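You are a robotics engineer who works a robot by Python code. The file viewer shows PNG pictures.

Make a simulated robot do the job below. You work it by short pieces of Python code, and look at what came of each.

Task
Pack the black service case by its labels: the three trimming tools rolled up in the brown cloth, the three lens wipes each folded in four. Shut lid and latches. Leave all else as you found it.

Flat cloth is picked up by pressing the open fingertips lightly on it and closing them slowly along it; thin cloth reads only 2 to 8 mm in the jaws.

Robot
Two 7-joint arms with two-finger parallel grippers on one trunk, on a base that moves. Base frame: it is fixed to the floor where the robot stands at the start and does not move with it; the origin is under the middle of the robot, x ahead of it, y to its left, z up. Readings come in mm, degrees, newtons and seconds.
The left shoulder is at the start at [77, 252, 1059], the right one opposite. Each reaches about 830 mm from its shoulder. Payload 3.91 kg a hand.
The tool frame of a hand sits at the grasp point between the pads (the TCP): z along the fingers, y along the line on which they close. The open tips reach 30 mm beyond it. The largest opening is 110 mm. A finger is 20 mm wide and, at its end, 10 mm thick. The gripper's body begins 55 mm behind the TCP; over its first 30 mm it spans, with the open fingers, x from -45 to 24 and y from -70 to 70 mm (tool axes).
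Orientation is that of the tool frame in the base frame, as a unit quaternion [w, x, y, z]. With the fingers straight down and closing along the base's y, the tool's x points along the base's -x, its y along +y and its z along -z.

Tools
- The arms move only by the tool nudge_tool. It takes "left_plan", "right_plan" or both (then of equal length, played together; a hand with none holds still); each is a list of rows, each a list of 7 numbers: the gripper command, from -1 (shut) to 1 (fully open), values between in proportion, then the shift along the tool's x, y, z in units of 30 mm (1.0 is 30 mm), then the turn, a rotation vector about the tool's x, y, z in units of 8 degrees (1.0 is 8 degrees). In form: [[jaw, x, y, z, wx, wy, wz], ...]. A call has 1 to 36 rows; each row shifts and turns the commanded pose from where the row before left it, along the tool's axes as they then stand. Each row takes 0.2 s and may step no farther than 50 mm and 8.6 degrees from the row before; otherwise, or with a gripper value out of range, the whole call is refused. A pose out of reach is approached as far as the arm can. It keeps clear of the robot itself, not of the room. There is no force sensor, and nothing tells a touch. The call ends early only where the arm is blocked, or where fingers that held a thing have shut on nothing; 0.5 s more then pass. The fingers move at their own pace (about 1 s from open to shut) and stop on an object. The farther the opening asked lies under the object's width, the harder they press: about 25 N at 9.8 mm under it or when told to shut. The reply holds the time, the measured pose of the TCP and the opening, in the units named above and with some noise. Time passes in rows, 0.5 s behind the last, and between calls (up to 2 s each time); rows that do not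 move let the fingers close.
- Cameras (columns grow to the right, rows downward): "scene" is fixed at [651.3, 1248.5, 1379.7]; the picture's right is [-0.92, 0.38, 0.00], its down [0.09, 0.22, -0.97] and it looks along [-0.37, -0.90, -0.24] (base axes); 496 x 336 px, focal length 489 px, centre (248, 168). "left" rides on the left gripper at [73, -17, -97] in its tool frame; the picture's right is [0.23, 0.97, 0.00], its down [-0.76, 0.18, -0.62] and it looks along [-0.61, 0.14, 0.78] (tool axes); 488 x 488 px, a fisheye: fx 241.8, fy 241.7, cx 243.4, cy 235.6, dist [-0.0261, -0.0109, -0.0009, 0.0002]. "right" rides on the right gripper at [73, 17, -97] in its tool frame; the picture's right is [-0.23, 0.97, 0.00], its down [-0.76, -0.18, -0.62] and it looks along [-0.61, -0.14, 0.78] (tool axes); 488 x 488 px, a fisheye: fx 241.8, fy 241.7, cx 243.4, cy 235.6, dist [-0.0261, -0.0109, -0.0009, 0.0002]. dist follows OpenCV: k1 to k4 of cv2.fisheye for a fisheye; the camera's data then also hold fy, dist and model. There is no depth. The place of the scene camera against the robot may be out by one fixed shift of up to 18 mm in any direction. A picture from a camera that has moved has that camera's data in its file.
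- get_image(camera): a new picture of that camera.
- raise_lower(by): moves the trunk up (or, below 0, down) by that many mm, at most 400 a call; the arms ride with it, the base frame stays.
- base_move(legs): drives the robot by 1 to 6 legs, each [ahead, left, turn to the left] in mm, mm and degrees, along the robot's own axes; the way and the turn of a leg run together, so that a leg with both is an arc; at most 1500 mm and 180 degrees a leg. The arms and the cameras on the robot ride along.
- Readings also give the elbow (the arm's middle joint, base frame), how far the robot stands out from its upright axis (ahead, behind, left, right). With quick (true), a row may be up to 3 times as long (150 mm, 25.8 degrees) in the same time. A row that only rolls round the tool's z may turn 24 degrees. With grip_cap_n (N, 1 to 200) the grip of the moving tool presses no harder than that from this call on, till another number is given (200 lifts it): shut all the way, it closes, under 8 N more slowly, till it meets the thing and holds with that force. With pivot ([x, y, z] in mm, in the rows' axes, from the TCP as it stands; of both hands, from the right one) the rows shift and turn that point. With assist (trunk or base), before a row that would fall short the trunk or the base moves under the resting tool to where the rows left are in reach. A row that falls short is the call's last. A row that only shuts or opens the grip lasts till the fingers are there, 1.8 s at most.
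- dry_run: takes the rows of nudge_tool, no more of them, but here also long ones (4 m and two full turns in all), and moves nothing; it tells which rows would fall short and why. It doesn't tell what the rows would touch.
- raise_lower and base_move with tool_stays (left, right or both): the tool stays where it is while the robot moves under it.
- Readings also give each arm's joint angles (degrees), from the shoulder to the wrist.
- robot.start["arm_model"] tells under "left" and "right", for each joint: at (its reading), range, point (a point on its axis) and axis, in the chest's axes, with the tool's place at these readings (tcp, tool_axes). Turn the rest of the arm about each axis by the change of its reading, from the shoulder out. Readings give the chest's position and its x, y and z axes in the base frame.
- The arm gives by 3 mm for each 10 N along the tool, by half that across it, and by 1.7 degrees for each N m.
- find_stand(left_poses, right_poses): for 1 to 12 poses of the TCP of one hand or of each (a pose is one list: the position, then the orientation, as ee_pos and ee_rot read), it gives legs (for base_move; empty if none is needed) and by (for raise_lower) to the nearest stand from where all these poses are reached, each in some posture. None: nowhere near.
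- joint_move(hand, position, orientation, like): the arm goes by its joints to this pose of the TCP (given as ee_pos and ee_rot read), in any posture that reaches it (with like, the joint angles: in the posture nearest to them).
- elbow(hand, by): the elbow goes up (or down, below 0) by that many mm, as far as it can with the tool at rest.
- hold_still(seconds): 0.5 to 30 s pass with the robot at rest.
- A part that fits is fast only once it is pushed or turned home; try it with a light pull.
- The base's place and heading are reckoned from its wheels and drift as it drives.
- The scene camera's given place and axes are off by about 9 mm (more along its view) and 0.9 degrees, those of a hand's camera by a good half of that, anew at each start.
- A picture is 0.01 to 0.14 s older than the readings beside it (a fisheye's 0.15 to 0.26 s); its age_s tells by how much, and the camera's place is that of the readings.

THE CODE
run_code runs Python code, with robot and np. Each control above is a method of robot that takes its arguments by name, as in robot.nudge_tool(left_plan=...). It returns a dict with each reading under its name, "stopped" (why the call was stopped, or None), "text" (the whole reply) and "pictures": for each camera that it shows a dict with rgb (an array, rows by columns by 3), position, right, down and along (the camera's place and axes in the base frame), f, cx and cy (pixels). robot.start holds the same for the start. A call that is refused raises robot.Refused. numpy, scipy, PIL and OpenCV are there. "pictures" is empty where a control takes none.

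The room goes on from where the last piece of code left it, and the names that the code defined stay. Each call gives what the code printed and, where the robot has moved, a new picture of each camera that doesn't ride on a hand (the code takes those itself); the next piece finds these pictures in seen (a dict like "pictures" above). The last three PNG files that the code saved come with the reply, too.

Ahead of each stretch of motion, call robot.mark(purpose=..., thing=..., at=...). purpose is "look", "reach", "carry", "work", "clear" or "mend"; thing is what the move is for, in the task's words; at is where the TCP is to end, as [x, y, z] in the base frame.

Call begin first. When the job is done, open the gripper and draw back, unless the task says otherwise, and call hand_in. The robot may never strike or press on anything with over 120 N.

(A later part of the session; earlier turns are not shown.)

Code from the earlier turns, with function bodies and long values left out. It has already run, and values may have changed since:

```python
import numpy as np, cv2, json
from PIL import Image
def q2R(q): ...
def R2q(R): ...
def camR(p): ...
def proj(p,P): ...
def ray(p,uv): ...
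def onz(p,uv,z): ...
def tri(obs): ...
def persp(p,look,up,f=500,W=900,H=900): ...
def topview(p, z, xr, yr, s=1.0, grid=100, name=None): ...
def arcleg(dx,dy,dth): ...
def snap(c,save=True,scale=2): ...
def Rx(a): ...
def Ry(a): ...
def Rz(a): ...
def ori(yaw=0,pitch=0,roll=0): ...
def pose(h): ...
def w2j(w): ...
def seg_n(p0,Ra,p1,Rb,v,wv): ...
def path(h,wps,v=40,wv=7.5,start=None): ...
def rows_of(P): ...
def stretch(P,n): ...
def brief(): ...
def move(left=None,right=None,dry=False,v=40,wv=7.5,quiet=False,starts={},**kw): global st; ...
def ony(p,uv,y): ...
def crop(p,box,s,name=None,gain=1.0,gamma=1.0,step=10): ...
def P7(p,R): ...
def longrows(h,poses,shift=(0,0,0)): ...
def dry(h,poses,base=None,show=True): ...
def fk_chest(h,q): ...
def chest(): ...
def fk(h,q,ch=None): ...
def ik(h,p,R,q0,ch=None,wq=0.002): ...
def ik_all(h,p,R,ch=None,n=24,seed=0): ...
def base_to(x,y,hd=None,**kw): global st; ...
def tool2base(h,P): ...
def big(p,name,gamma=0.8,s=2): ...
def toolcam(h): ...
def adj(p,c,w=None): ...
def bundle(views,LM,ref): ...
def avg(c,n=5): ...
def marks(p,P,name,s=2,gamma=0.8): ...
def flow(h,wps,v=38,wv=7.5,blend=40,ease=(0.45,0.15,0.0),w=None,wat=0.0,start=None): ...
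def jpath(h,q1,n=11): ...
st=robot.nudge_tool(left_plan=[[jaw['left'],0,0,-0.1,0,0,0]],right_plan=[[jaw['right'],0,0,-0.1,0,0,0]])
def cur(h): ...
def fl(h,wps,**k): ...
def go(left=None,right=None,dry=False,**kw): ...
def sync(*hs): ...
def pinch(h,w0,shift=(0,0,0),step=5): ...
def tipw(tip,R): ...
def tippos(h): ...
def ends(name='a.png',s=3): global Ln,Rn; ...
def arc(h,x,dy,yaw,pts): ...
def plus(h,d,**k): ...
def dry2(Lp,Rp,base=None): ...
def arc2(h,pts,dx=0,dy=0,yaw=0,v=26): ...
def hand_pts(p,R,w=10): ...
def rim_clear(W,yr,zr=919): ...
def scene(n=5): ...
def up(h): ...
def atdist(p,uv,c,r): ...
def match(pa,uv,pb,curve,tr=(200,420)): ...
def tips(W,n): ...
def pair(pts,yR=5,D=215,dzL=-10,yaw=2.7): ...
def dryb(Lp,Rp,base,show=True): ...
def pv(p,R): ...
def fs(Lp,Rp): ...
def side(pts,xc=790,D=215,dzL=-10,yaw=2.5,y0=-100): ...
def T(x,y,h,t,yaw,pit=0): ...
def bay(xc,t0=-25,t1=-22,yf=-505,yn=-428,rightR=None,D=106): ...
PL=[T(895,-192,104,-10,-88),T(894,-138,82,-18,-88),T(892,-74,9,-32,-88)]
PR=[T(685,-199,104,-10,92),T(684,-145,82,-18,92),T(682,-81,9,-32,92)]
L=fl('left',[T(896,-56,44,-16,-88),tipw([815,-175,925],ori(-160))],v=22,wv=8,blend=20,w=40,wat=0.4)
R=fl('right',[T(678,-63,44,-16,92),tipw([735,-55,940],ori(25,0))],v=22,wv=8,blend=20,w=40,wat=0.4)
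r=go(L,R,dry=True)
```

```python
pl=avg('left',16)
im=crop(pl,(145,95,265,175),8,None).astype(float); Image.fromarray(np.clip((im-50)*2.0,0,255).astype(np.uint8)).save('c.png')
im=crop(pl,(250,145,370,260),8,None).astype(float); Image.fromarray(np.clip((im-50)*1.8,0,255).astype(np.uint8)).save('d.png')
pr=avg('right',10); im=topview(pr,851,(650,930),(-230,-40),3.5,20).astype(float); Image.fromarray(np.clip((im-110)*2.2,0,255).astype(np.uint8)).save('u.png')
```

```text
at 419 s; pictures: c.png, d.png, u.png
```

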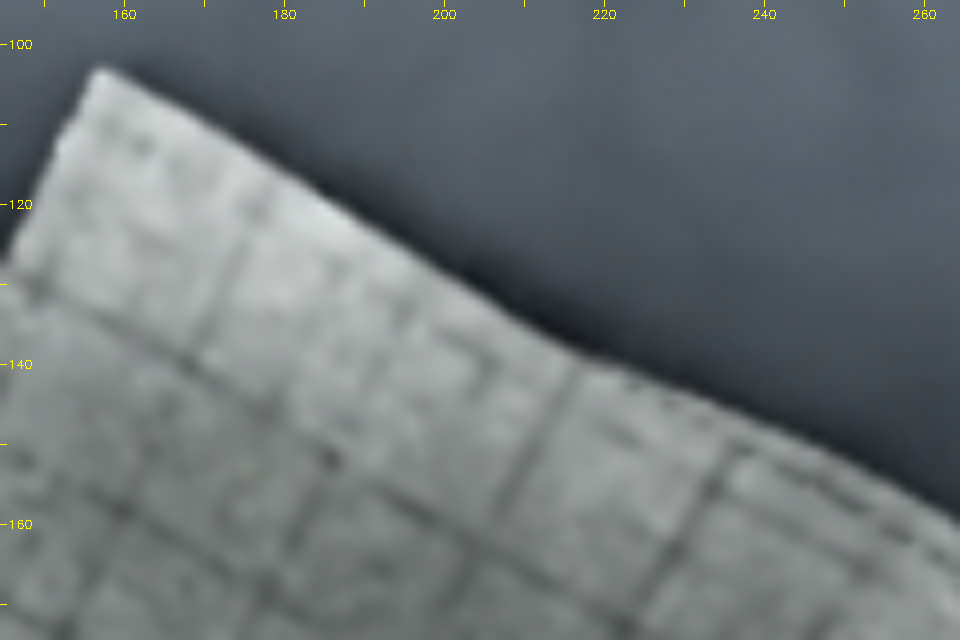

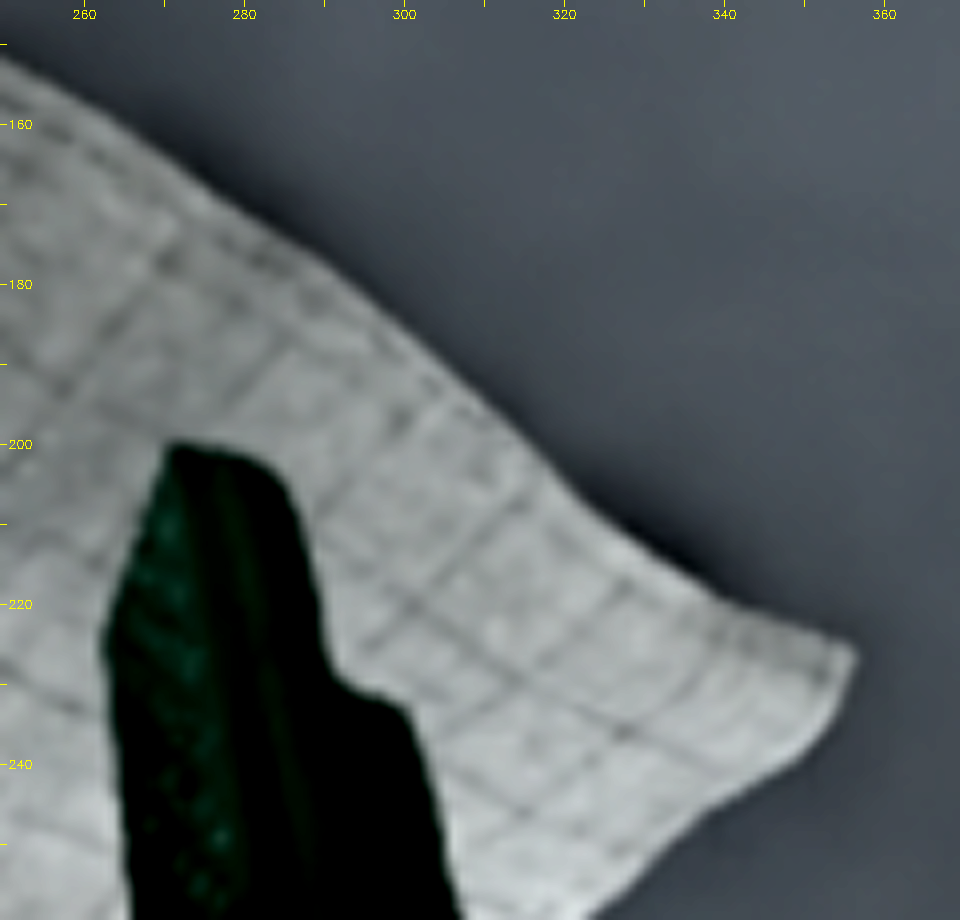

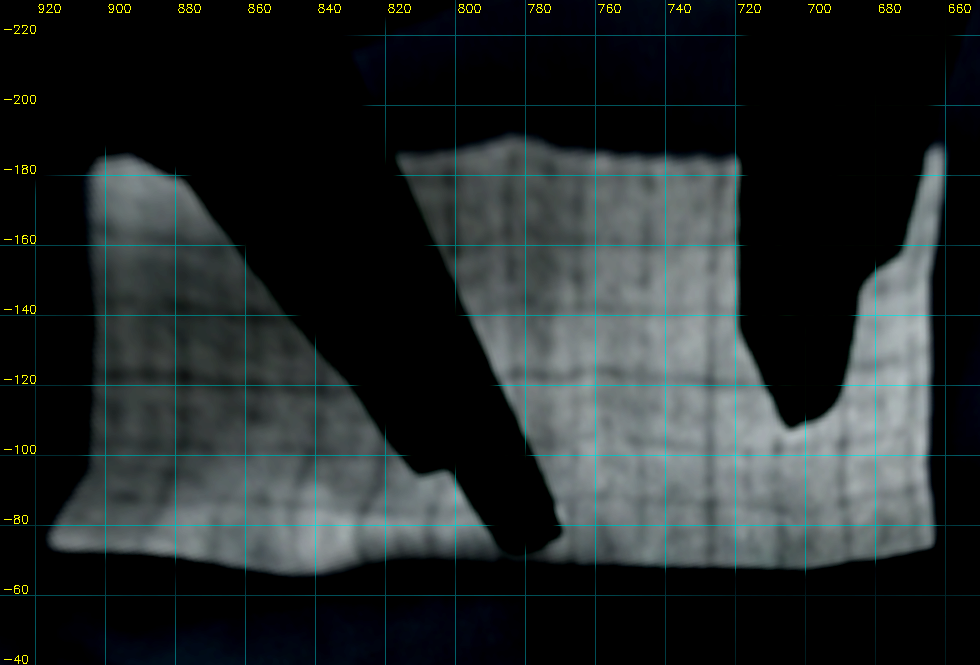

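```python
robot.mark(purpose='work',thing='white lens wipe (second fold: bare the lower rim)',at=[786,-73,877])
L=fl('left',[tipw([783,-195,880],ori(-180))],v=14,w=36)
R=fl('right',[tipw([785.5,-86,880],ori(0)),tipw([785.5,-86,848],ori(0))],v=18,blend=20,w=38)
r=go(L,R,dry=True)
if 'every row' in r['text']:
    go(L,R,quiet=True)
    go(None,[plus('right',(0,y,0),n=1) for y in (4,9,13,13)],quiet=True)
    pl=avg('left',12); big(pl,'l.png')
    im=topview(pl,851,(700,870),(-215,-120),5.5,10).astype(float); Image.fromarray(np.clip((im-50)*2.2,0,255).astype(np.uint8)).save('t.png')
    pr=avg('right',6); big(pr,'r.png')
```

```text
9 rows; every row is in reach
left 9 rows; err [-0.5  1.1  0.6] ang 0.4
right 9 rows; err [-0.4  0.9  1.8] ang 0.3
right 4 rows; err [-0.3  0.7  1.7] ang 0.4
at 422 s; pictures: scene, l.png, t.png, r.png
```

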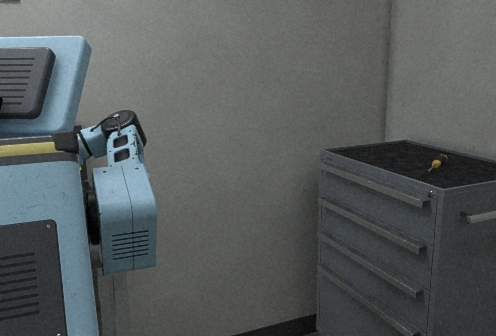

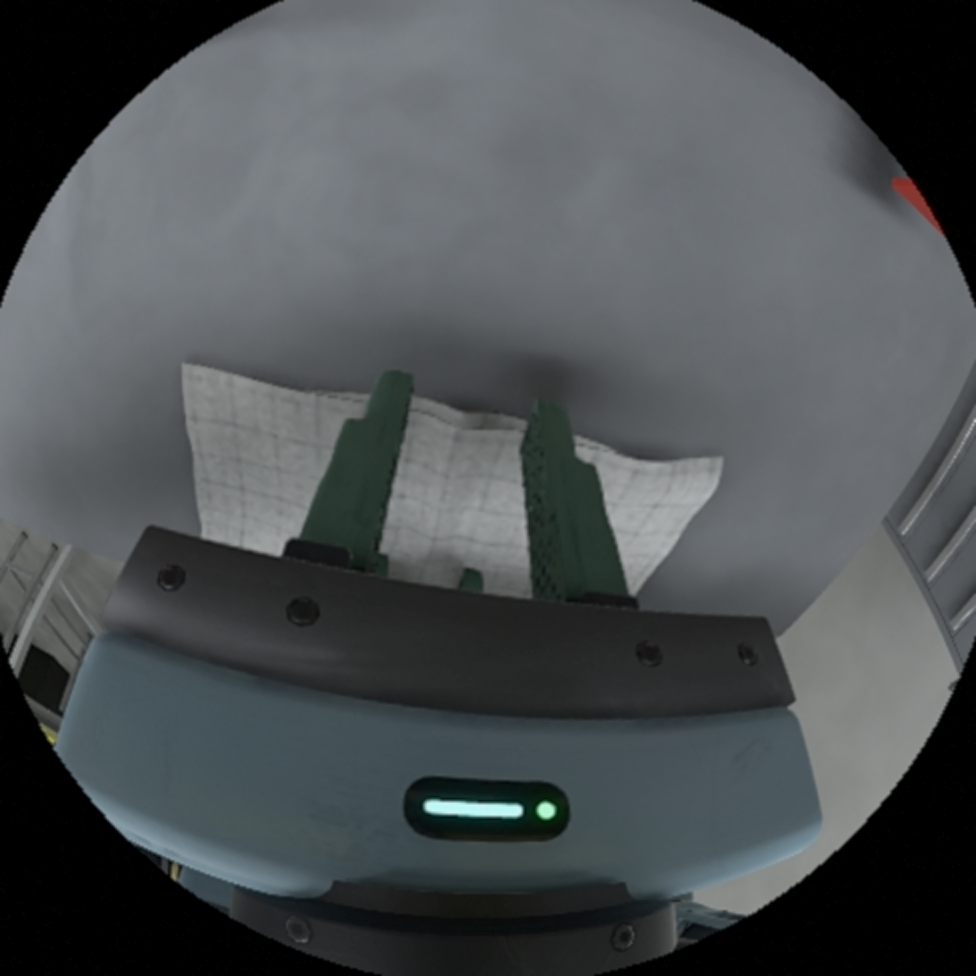

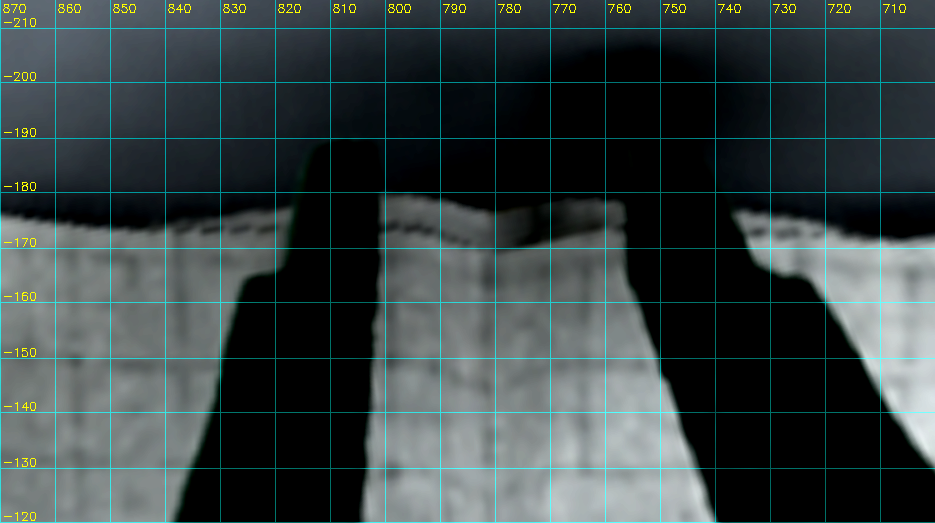

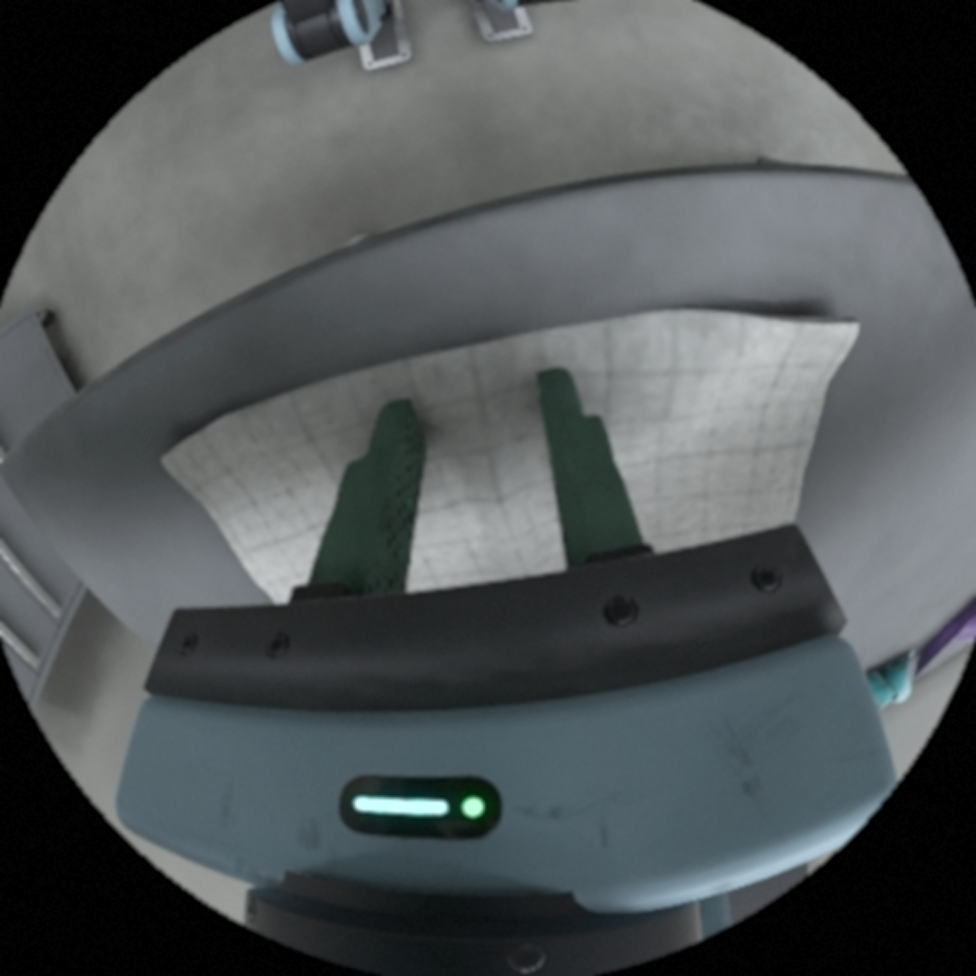

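```python
robot.mark(purpose='work',thing='white lens wipe (pin the lower rim, draw the upper layer back)',at=[783,-185,876])
go(fl('left',[tipw([782,-185,862],ori(-180)),tipw([782,-185,845.5],ori(-180))],v=12,blend=8),None,quiet=True)
go(None,[plus('right',(0,y,0.3),n=1) for y in (3,7,12,12)],quiet=True)
pl=avg('left',12); big(pl,'l.png')
im=topview(pl,850,(700,870),(-205,-110),5.5,10).astype(float); Image.fromarray(np.clip((im-40)*2.2,0,255).astype(np.uint8)).save('t.png')
pr=avg('right',6); im=topview(pr,851,(700,870),(-120,-20),5.5,10); Image.fromarray(im).save('u.png'); print(tippos('left'),tippos('right'))
```

```text
left 6 rows; err [-0.5  1.2  3.2] ang 0.2
right 4 rows; err [-0.6  0.6  1.8] ang 0.3
[ 781.6 -183.6  848.7] [785.  -60.4 850.1]
at 425 s; pictures: scene, l.png, t.png, u.png
```

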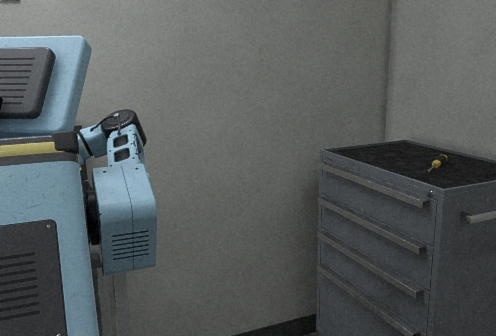

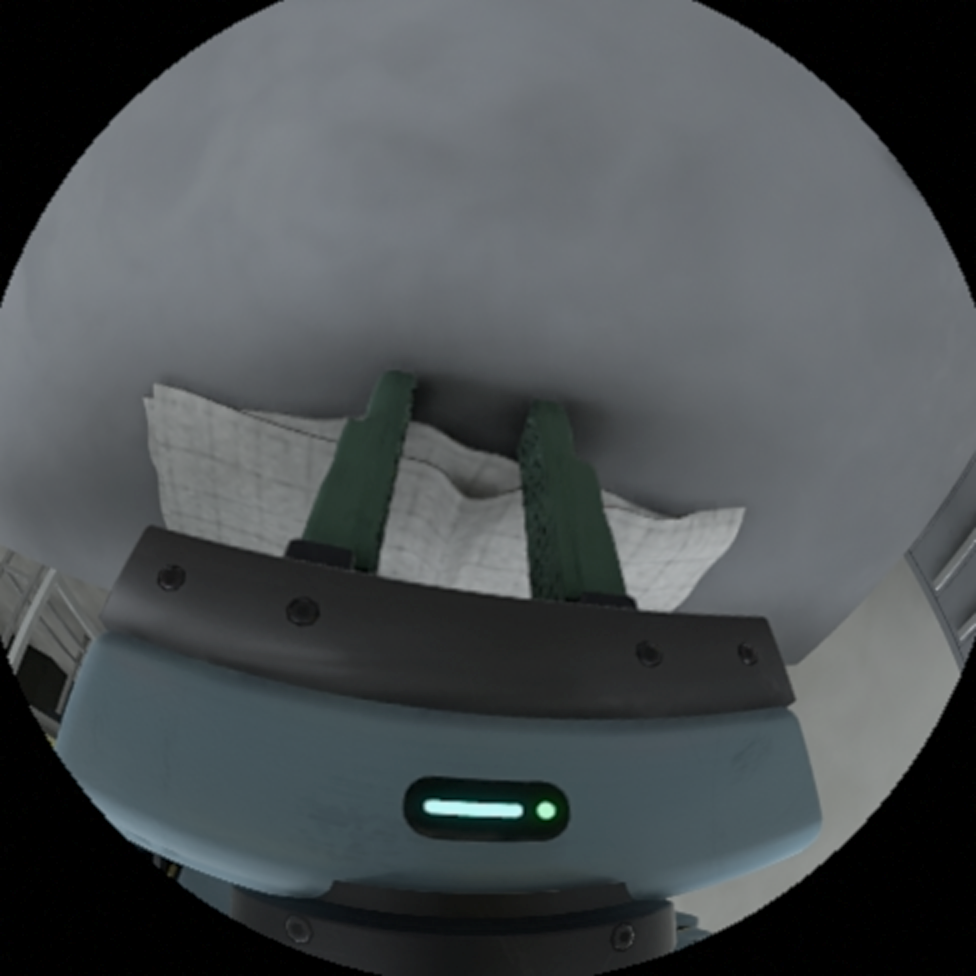

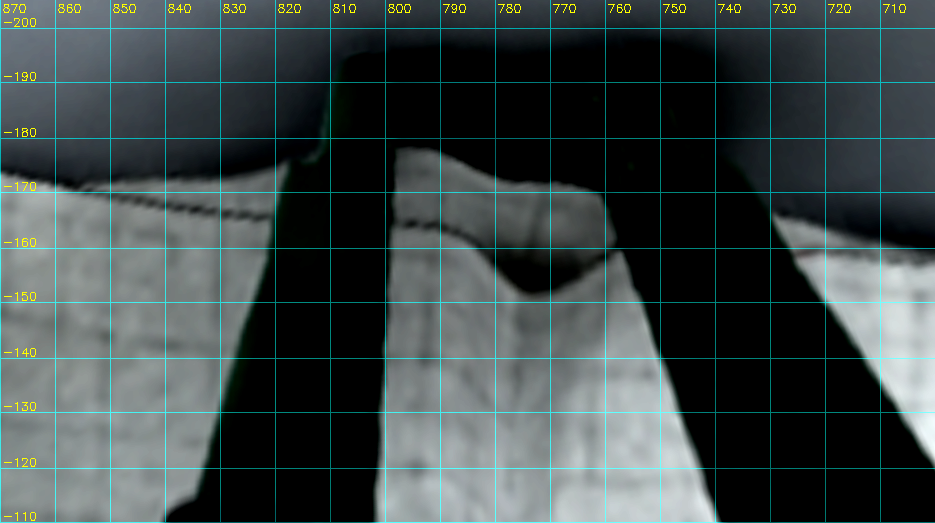

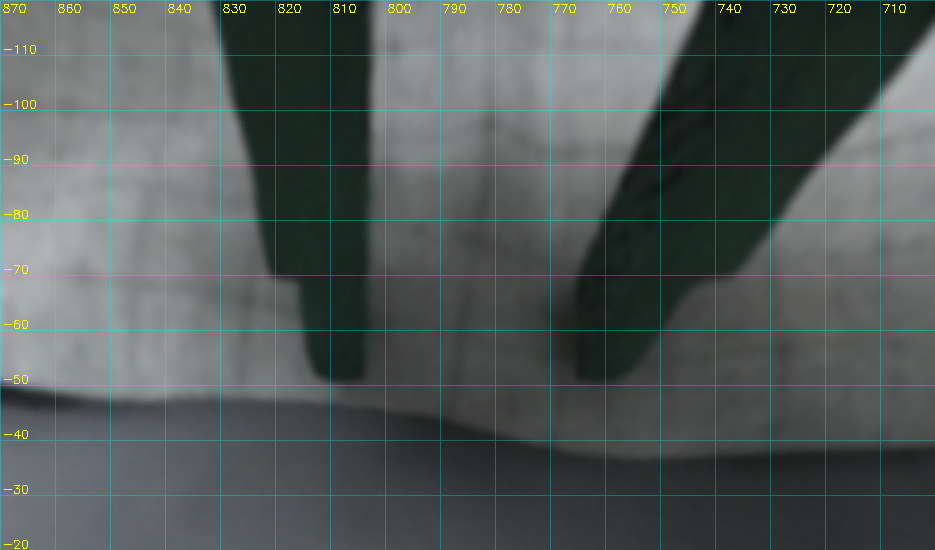

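```python
c1=onz(pl,(72,199),850); c1t=onz(pl,(77.5,191.5),851); c2=onz(pl,(372,253.5),851); print(c1.round(0),c1t.round(0),c2.round(0),((c1+c2)/2).round(0))
xm=float((c1[0]+c1t[0])/4+c2[0]/2); print(xm)
robot.mark(purpose='work',thing='white lens wipe (second fold: pinch the centre line)',at=[783,-113,877])
pL,RL=cur('left'); pR,RR=cur('right')
def hop(h,tip,Rn,up=9):
    p,R=cur(h); q,_=tipw(tip,Rn)
    return [dict(p=np.r_[p[:2],q[2]+up],n=1),dict(n=1),dict(p=q+[0,0,up],R=Rn,n=1),dict(n=1),dict(p=q,n=1),dict(n=1)]
go(hop('left',[xm,-174.3,846],ori(-186)),hop('right',[786,-55,847],ori(-6)),quiet=True); print(tippos('left'),tippos('right'))
go(pinch('left',36),pinch('right',38),quiet=True); print(st['left_width'],st['right_width'])
pl0=avg('left',6); crop(pl0,(170,150,310,290),6,'c0.png',gamma=0.8,gain=1.4)
robot.mark(purpose='work',thing='white lens wipe (second fold)',at=[783,-113,920])
def up(h): return [plus(h,(0,0,z),n=1) for z in (3,8,18,32,41,44)]
go(up('left'),up('right'),quiet=True); print(st['left_width'],st['right_width'])
pl=avg('left',6); pr=avg('right',6); big(pl,'l.png'); big(pr,'r.png')
```

```text
[ 898. -169.  850.] [ 890. -177.  851.] [ 668. -171.  851.] [ 783. -170.  850.]
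780.9919718103297
left 6 rows; err [0.1 1.5 2.9] ang 0.2
right 6 rows; err [-0.2  1.1  2.8] ang 0.2
[ 781.1 -172.7  848.9] [785.9 -54.  849.8]
left 10 rows; err [-0.4  1.8  2.8] ang 0.2
right 10 rows; err [0.  1.  2.9] ang 0.4
2.1 1.9
left 6 rows; err [-0.2  0.9  0.8] ang 0.2
right 6 rows; err [-0.2  0.4  1. ] ang 0.3
1.9 1.9
at 432 s; pictures: scene, c0.png, l.png, r.png
```

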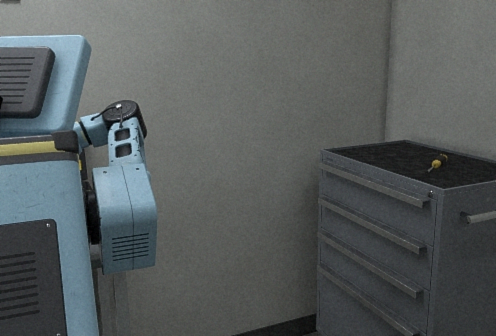

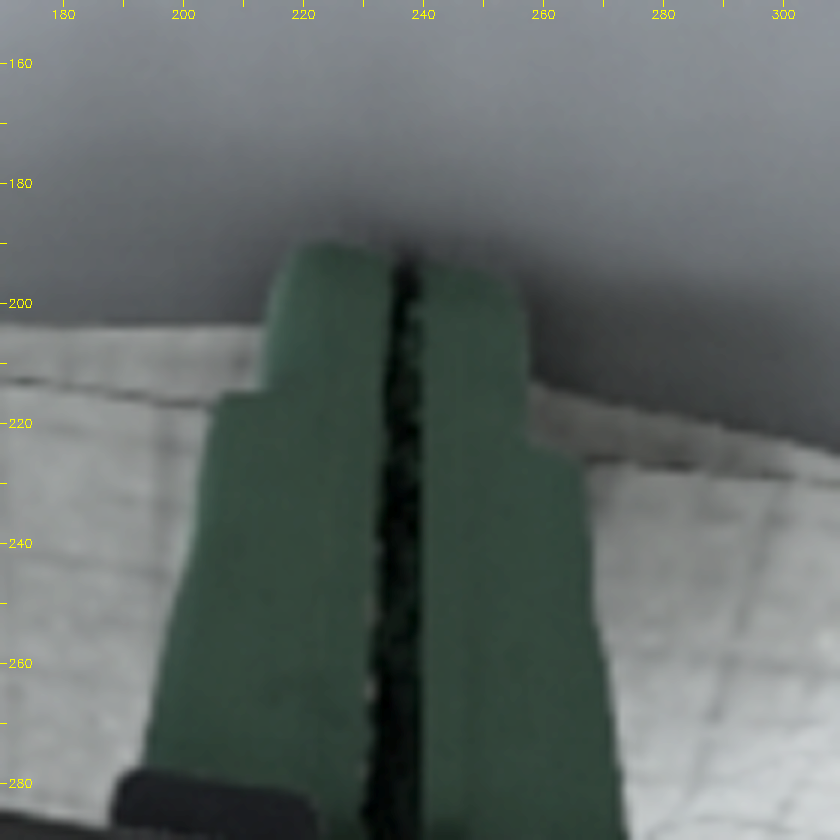

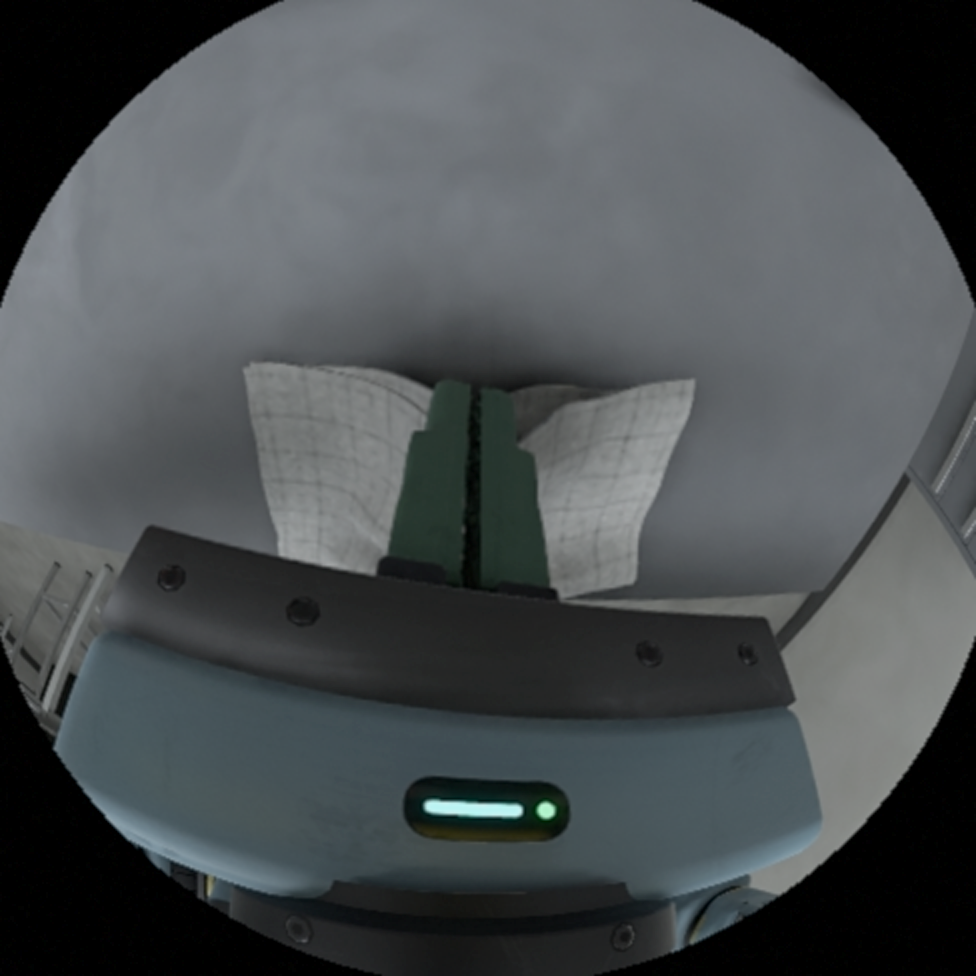

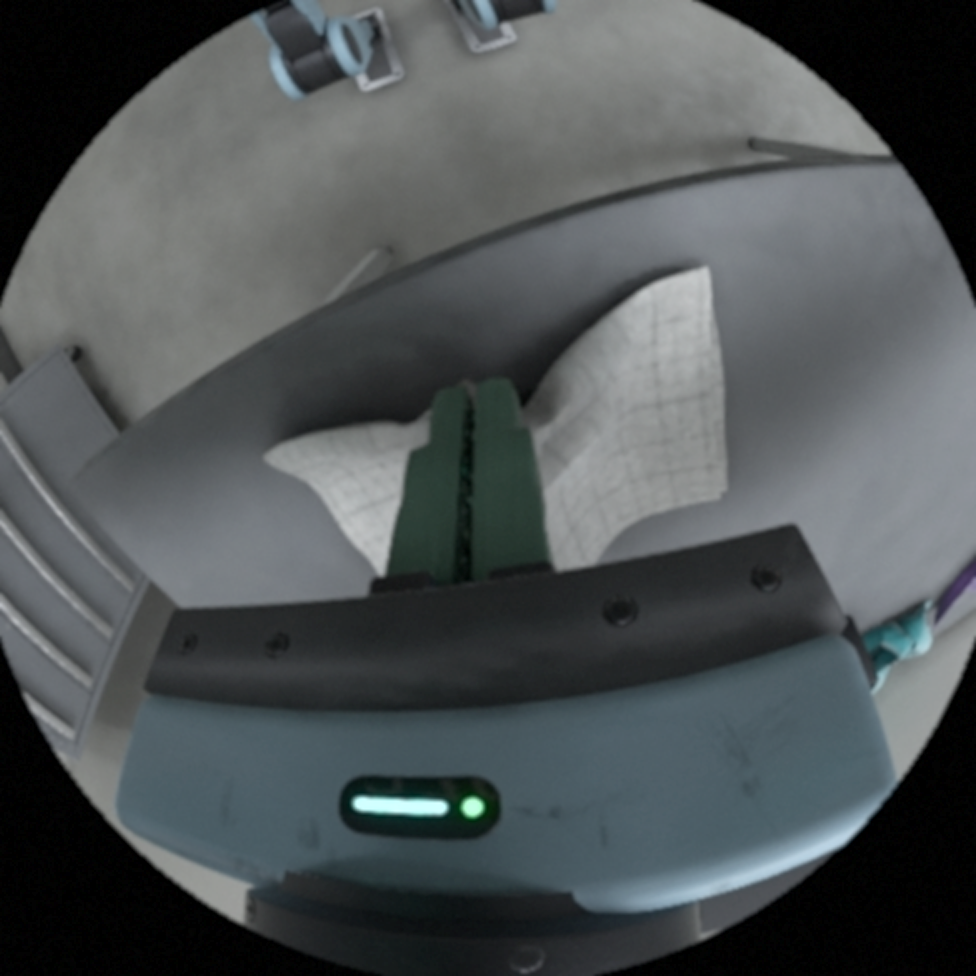

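```python
robot.mark(purpose='work',thing='white lens wipe (second fold)',at=[783,-113,1015])
def up(h): return [plus(h,(0,0,z),n=1) for z in (12,30,50,70,86,93,95)]
go(up('left'),up('right'),quiet=True); print(st['left_width'],st['right_width'])
robot.hold_still(seconds=0.5)
pl=avg('left',6); pr=avg('right',6); crop(pl,(170,90,310,260),5,'c.png',gamma=0.9,gain=1.3); crop(pr,(170,90,310,260),5,'d.png',gamma=0.9,gain=1.2)
```

```text
left 7 rows; err [-0.2  1.3  1. ] ang 0.3
right 7 rows; err [-0.7  0.5  1.3] ang 0.4
1.9 1.9
at 436 s; pictures: scene, c.png, d.png
```

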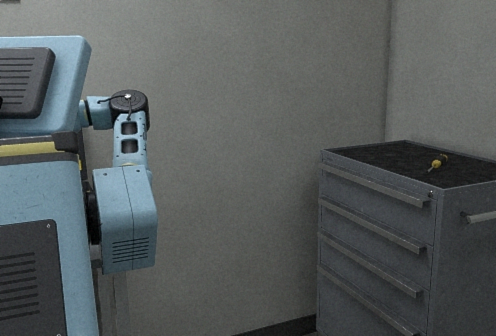

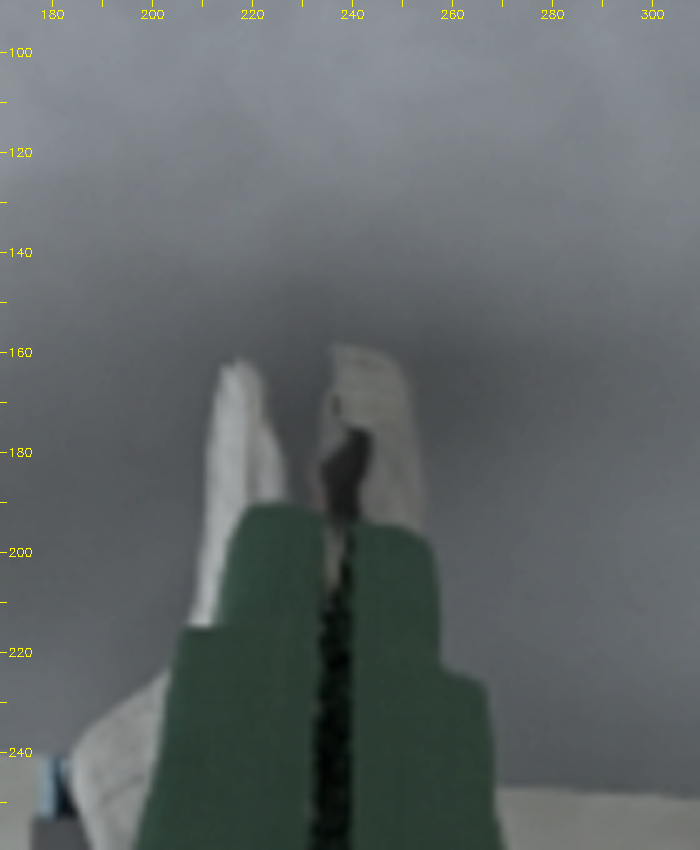

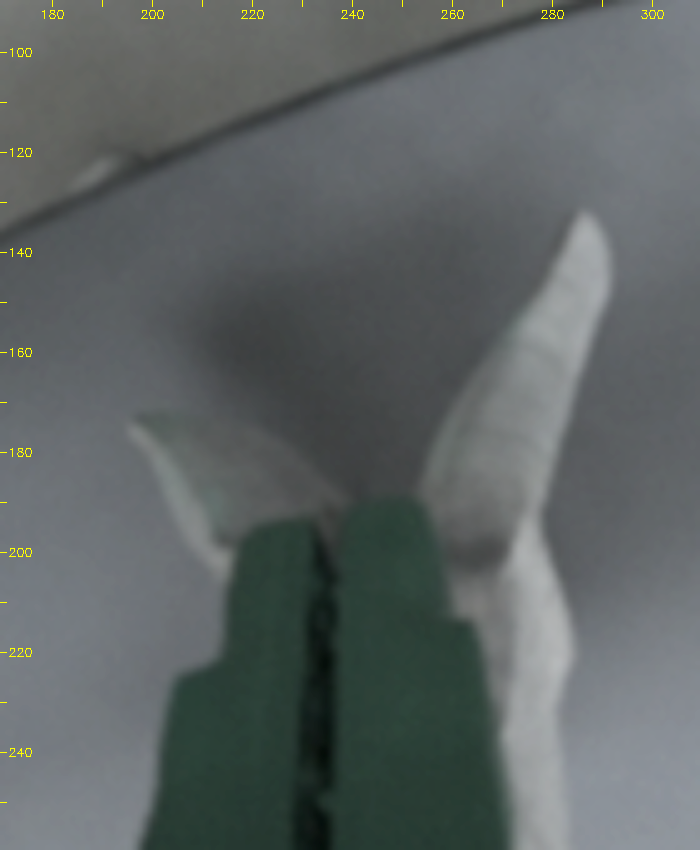

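```python
def turnpair(c1,dang,tilt=0,n=6,zfirst=0):
    tL=cur('left')[0]+30*cur('left')[1][:,2]; tR=cur('right')[0]+30*cur('right')[1][:,2]; c0=(tL+tR)/2; out={}
    for h,t in (('left',tL),('right',tR)):
        R0_=cur(h)[1]; out[h]=[]
        for s in np.linspace(0,1,n+1)[1:]:
            Q=Rx(tilt*s)@Rz(dang*s); out[h].append(tipw(c0+(np.array(c1)-c0)*s+Rz(dang*s)@(t-c0),Q@R0_))
    return out
robot.mark(purpose='carry',thing='white lens wipe, folded in four',at=[657,-375,1080])
P=turnpair([787,-240,1052],94.5,tilt=-15)
L=fl('left',P['left'],v=30,wv=7,blend=8); R=fl('right',P['right'],v=30,wv=7,blend=8)
n=max(len(L),len(R)); print(len(L),len(R),np.linalg.norm(tips(L,n)-tips(R,n),axis=1).round(0))
r=go(L,R,dry=True)
if 'every row' in r['text']:
    go(L,R,quiet=True); base_to(661,200,-90); sync(); brief()
    pl=avg('left',6); pr=avg('right',6); big(pl,'l.png'); big(pr,'r.png')
```

```text
17 17 [118. 119. 119. 118. 119. 118. 119. 118. 118. 119. 118. 119. 118. 119.
 119. 119. 119.]
17 rows; every row is in reach
left 17 rows; err [-0.5  1.2  1.1] ang 0.7
right 17 rows; err [0.8 1.9 0.6] ang 0.5
t: 441.0
left_ee_pos: [715.8, -363.1, 1080.8]
left_ee_rot: [0.13, 0.991, -0.015, -0.003]
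left_width: 1.9
left_joint angles: [153.2, 17.8, -98.3, 83.3, 105.5, -88.0, -27.1]
left_elbow: [984.0, -159.2, 1223.1]
right_ee_pos: [597.7, -367.0, 1081.3]
right_ee_rot: [0.008, 0.013, 0.992, -0.126]
right_width: 1.9
right_joint angles: [146.8, 17.5, -89.2, 81.5, 99.0, -94.5, -24.3]
right_elbow: [335.0, -171.1, 1194.9]
trunk travel left (down, up): [-323.0, 192.0]
robot x, y, heading: [663.3, 198.7, -90.3]
stands out: [610.0, 310.0, 390.0, 390.0]
chest position: [659.0, 139.9, 1070.5]
chest axes: [[-0.0044, -0.8436, -0.537], [1.0, -0.006, 0.0013], [-0.0043, -0.5369, 0.8436]]
left [ 715.8 -363.1 1080.8] z [-0.01, -0.26, -0.97] y [-0.03, -0.97, 0.26] w 1.9 J [153.2, 17.8, -98.3, 83.3, 105.5, -88.0, -27.1] elb [984.0, -159.2, 1223.1]
right [ 597.7 -367.  1081.3] z [0.01, -0.25, -0.97] y [0.03, 0.97, -0.25] w 1.9 J [146.8, 17.5, -89.2, 81.5, 99.0, -94.5, -24.3] elb [335.0, -171.1, 1194.9]
t 441.0 stopped None chest [659.0, 139.9, 1070.5] {}
at 444 s; pictures: scene, l.png, r.png
```

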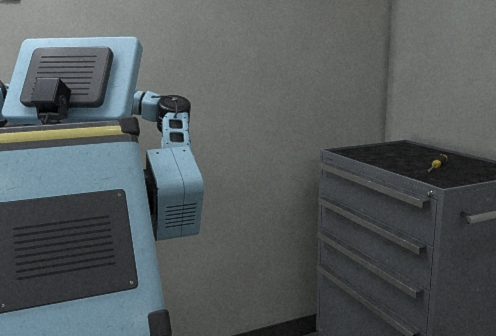

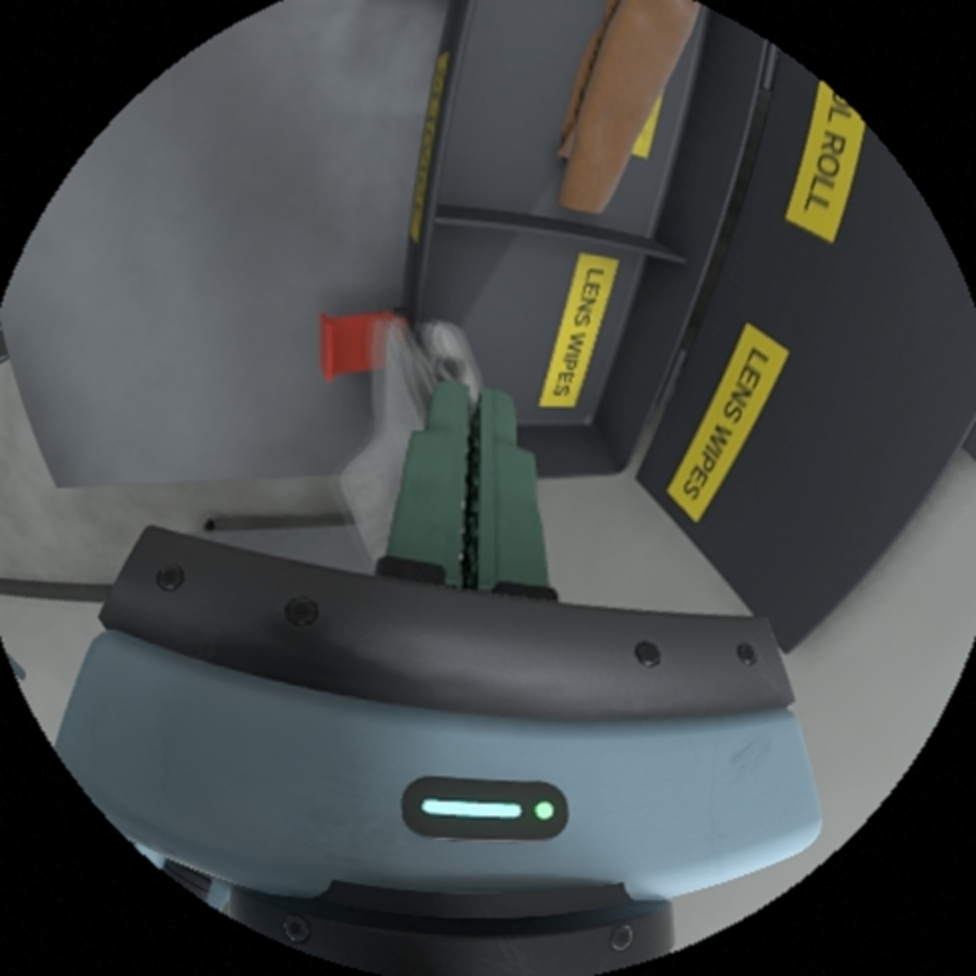

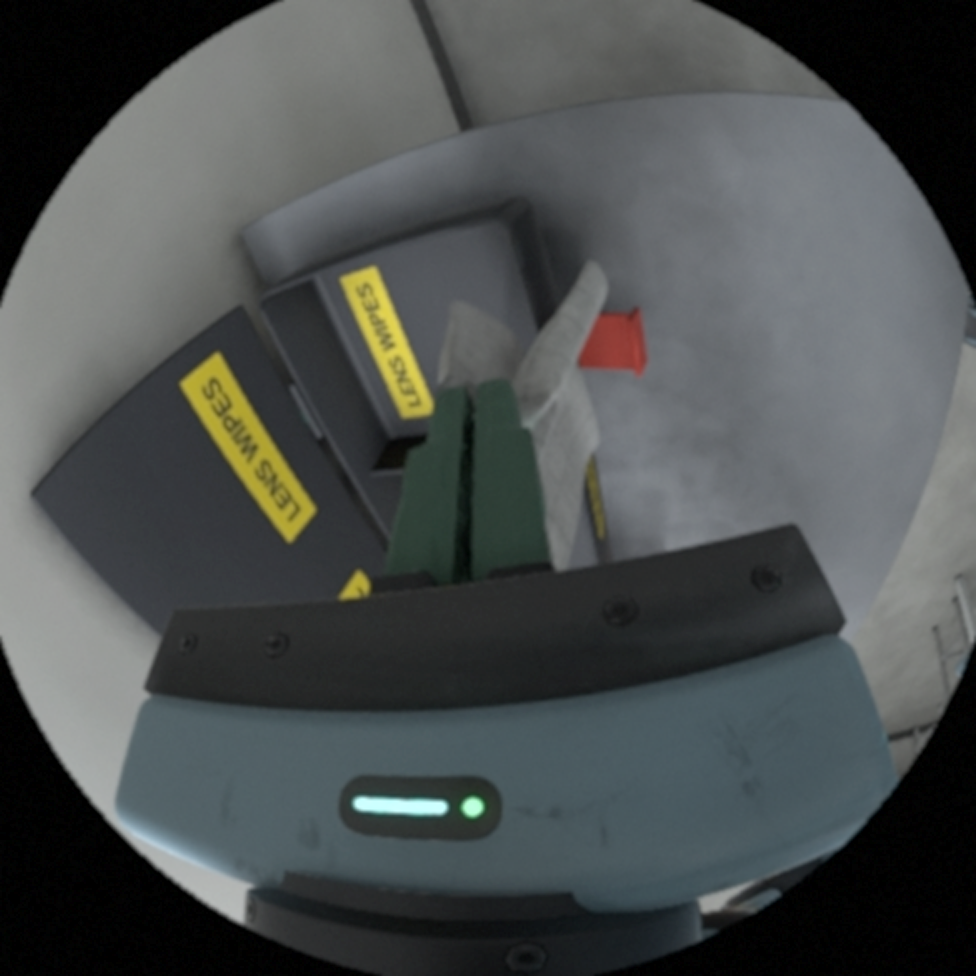

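```python
pl=avg('left',8); pr=avg('right',8)
def g(im,ga=0.55): return (255*(im/255.)**ga).astype(np.uint8)
a=g(topview(pl,918,(530,790),(-610,-340),2,20)); b=g(topview(pr,918,(530,790),(-610,-340),2,20))
c=g(topview(pl,853,(530,790),(-610,-340),2,20)); d=g(topview(pr,853,(530,790),(-610,-340),2,20))
Image.fromarray(np.vstack([np.hstack([a,b]),np.hstack([c,d])])).save('t.png')
big(pl,'l.png'); big(pr,'r.png'); print(tippos('left'),tippos('right'))
```

```text
[ 715.5 -370.8 1051.8] [ 598.1 -374.5 1052.3]
at 444 s; pictures: t.png, l.png, r.png
```

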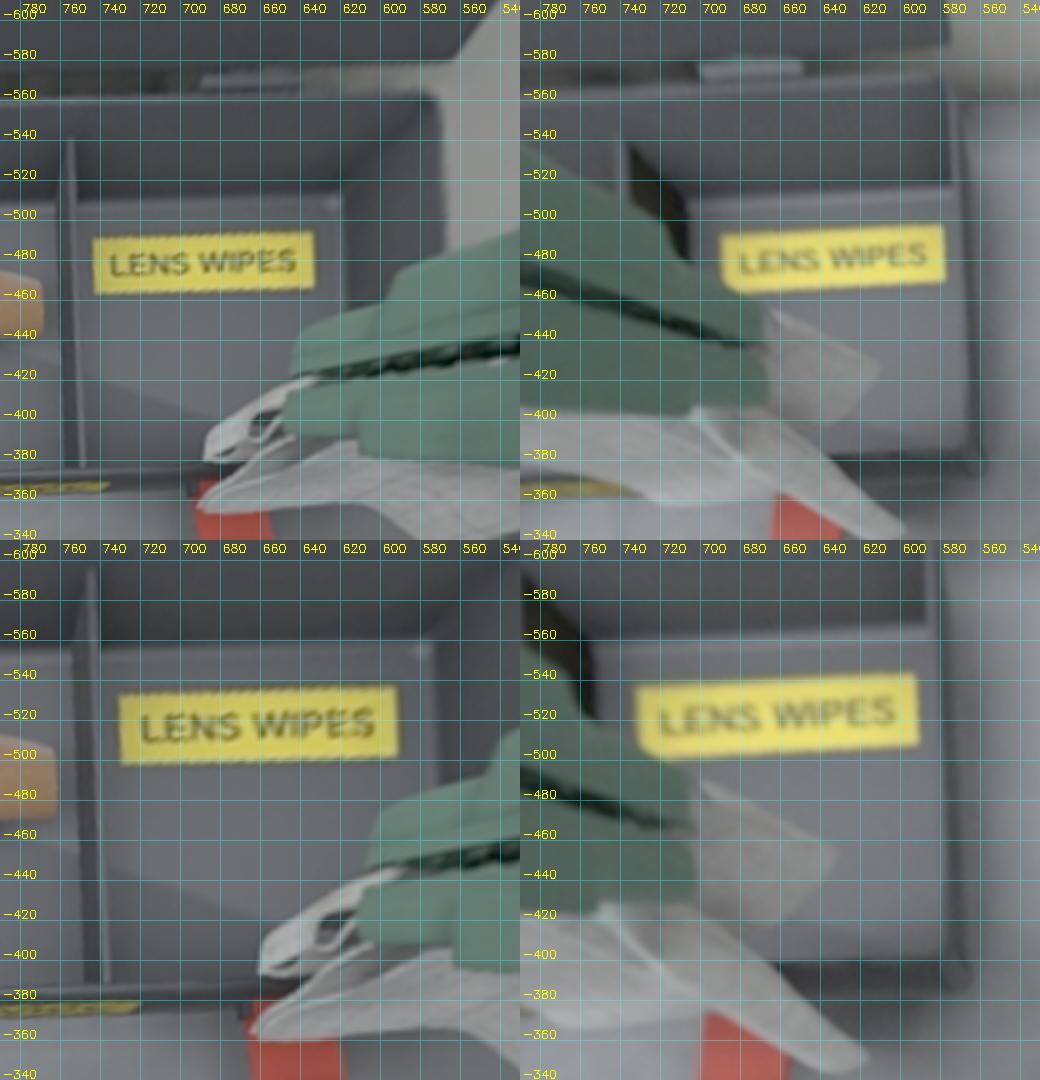

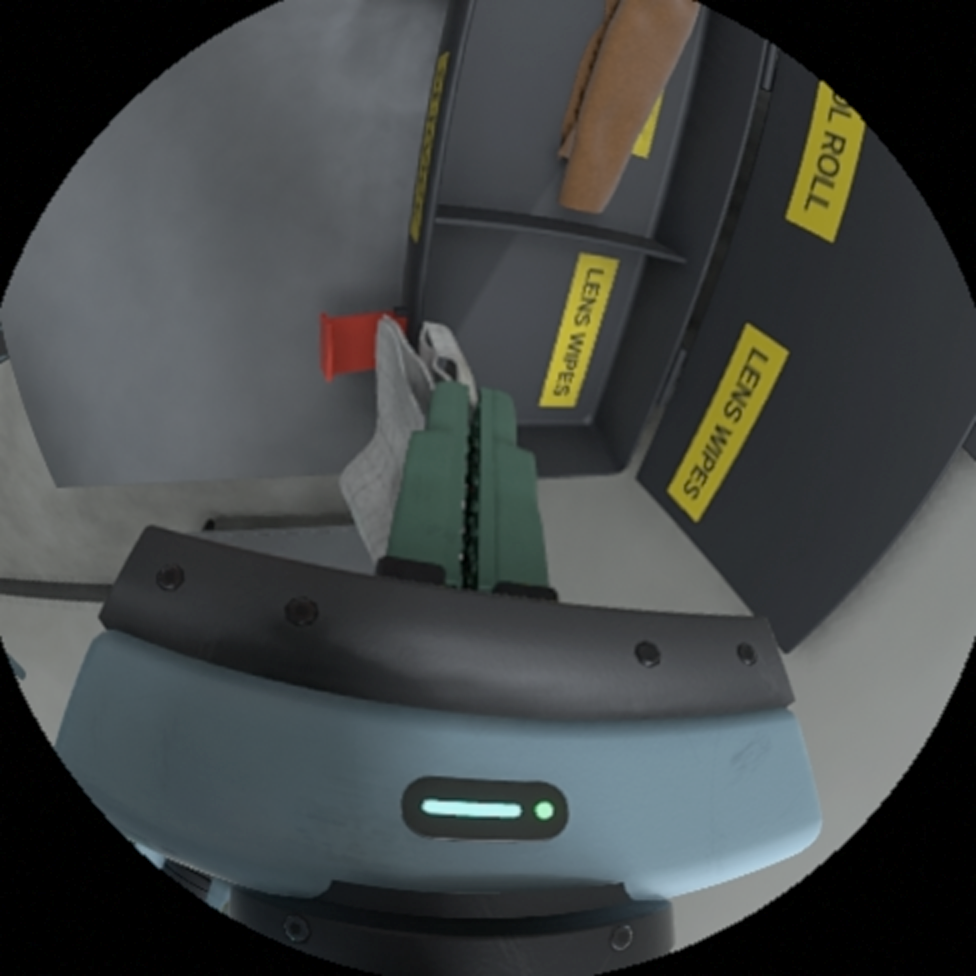

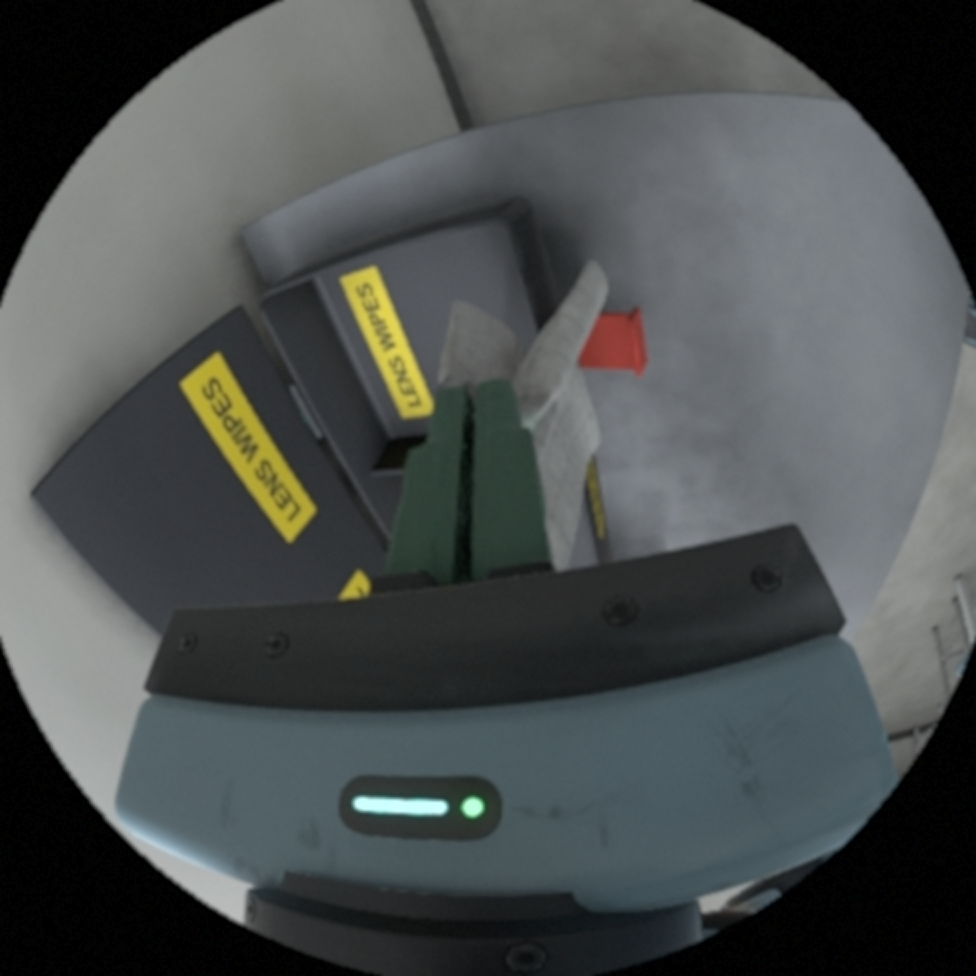

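```python
def baypair(pts,xc=659,D=118,yaw=2):
    out={'left':[],'right':[]}; u=Rz(yaw)
    for y,z,t in pts:
        c=np.array([xc,-450,z])+u@np.array([0,y+450,0])
        out['left'].append(tipw(c+u@[D/2,0,0],u@Rx(t)@ori(-90))); out['right'].append(tipw(c-u@[D/2,0,0],u@Rx(t)@ori(90)))
    return out
robot.mark(purpose='carry',thing='white lens wipe, folded in four, into the LENS WIPES bay',at=[661,-512,897])
P=baypair([(-322,1035,0),(-335,1003,4),(-400,975,0),(-455,925,-8),(-497,885,-13),(-517,868,-15)])
L=fl('left',P['left'],v=17,blend=20); R=fl('right',P['right'],v=17,blend=20)
print(rim_clear(L,-378).min().round(),rim_clear(R,-383).min().round(),rim_clear(L,-560).min().round())
r=go(L,R,dry=True)
if 'every row' in r['text']:
    go(L,R)
    pl=avg('left',6); pr=avg('right',6); big(pl,'l.png',gamma=0.7); big(pr,'r.png',gamma=0.7)
```

```text
44.0 44.0 28.0
20 rows; every row is in reach
left 20 rows; err [-0.5  1.7  1.4] ang 0.3
right 20 rows; err [3.2 2.7 1.5] ang 0.5
left [ 719.5 -505.4  898.4] z [0.0, -0.26, -0.97] y [0.04, -0.96, 0.26] w 1.9 J [130.8, 3.5, -106.1, 46.9, 96.3, -73.7, -44.0] elb [901.9, -207.9, 1102.1]
right [ 605.3 -508.6  898.5] z [0.02, -0.25, -0.97] y [-0.04, 0.97, -0.25] w 1.9 J [126.9, 1.6, -96.9, 42.5, 89.1, -77.1, -51.0] elb [427.2, -207.0, 1084.0]
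t 447.8 stopped None chest [660.2, 141.6, 1071.7] {"left joints allow a turn about the tool's z of": [120.0, -220.0], "right joints allow a turn about the tool's z of": [220.0, -120.0]}
at 448 s; pictures: scene, l.png, r.png
```

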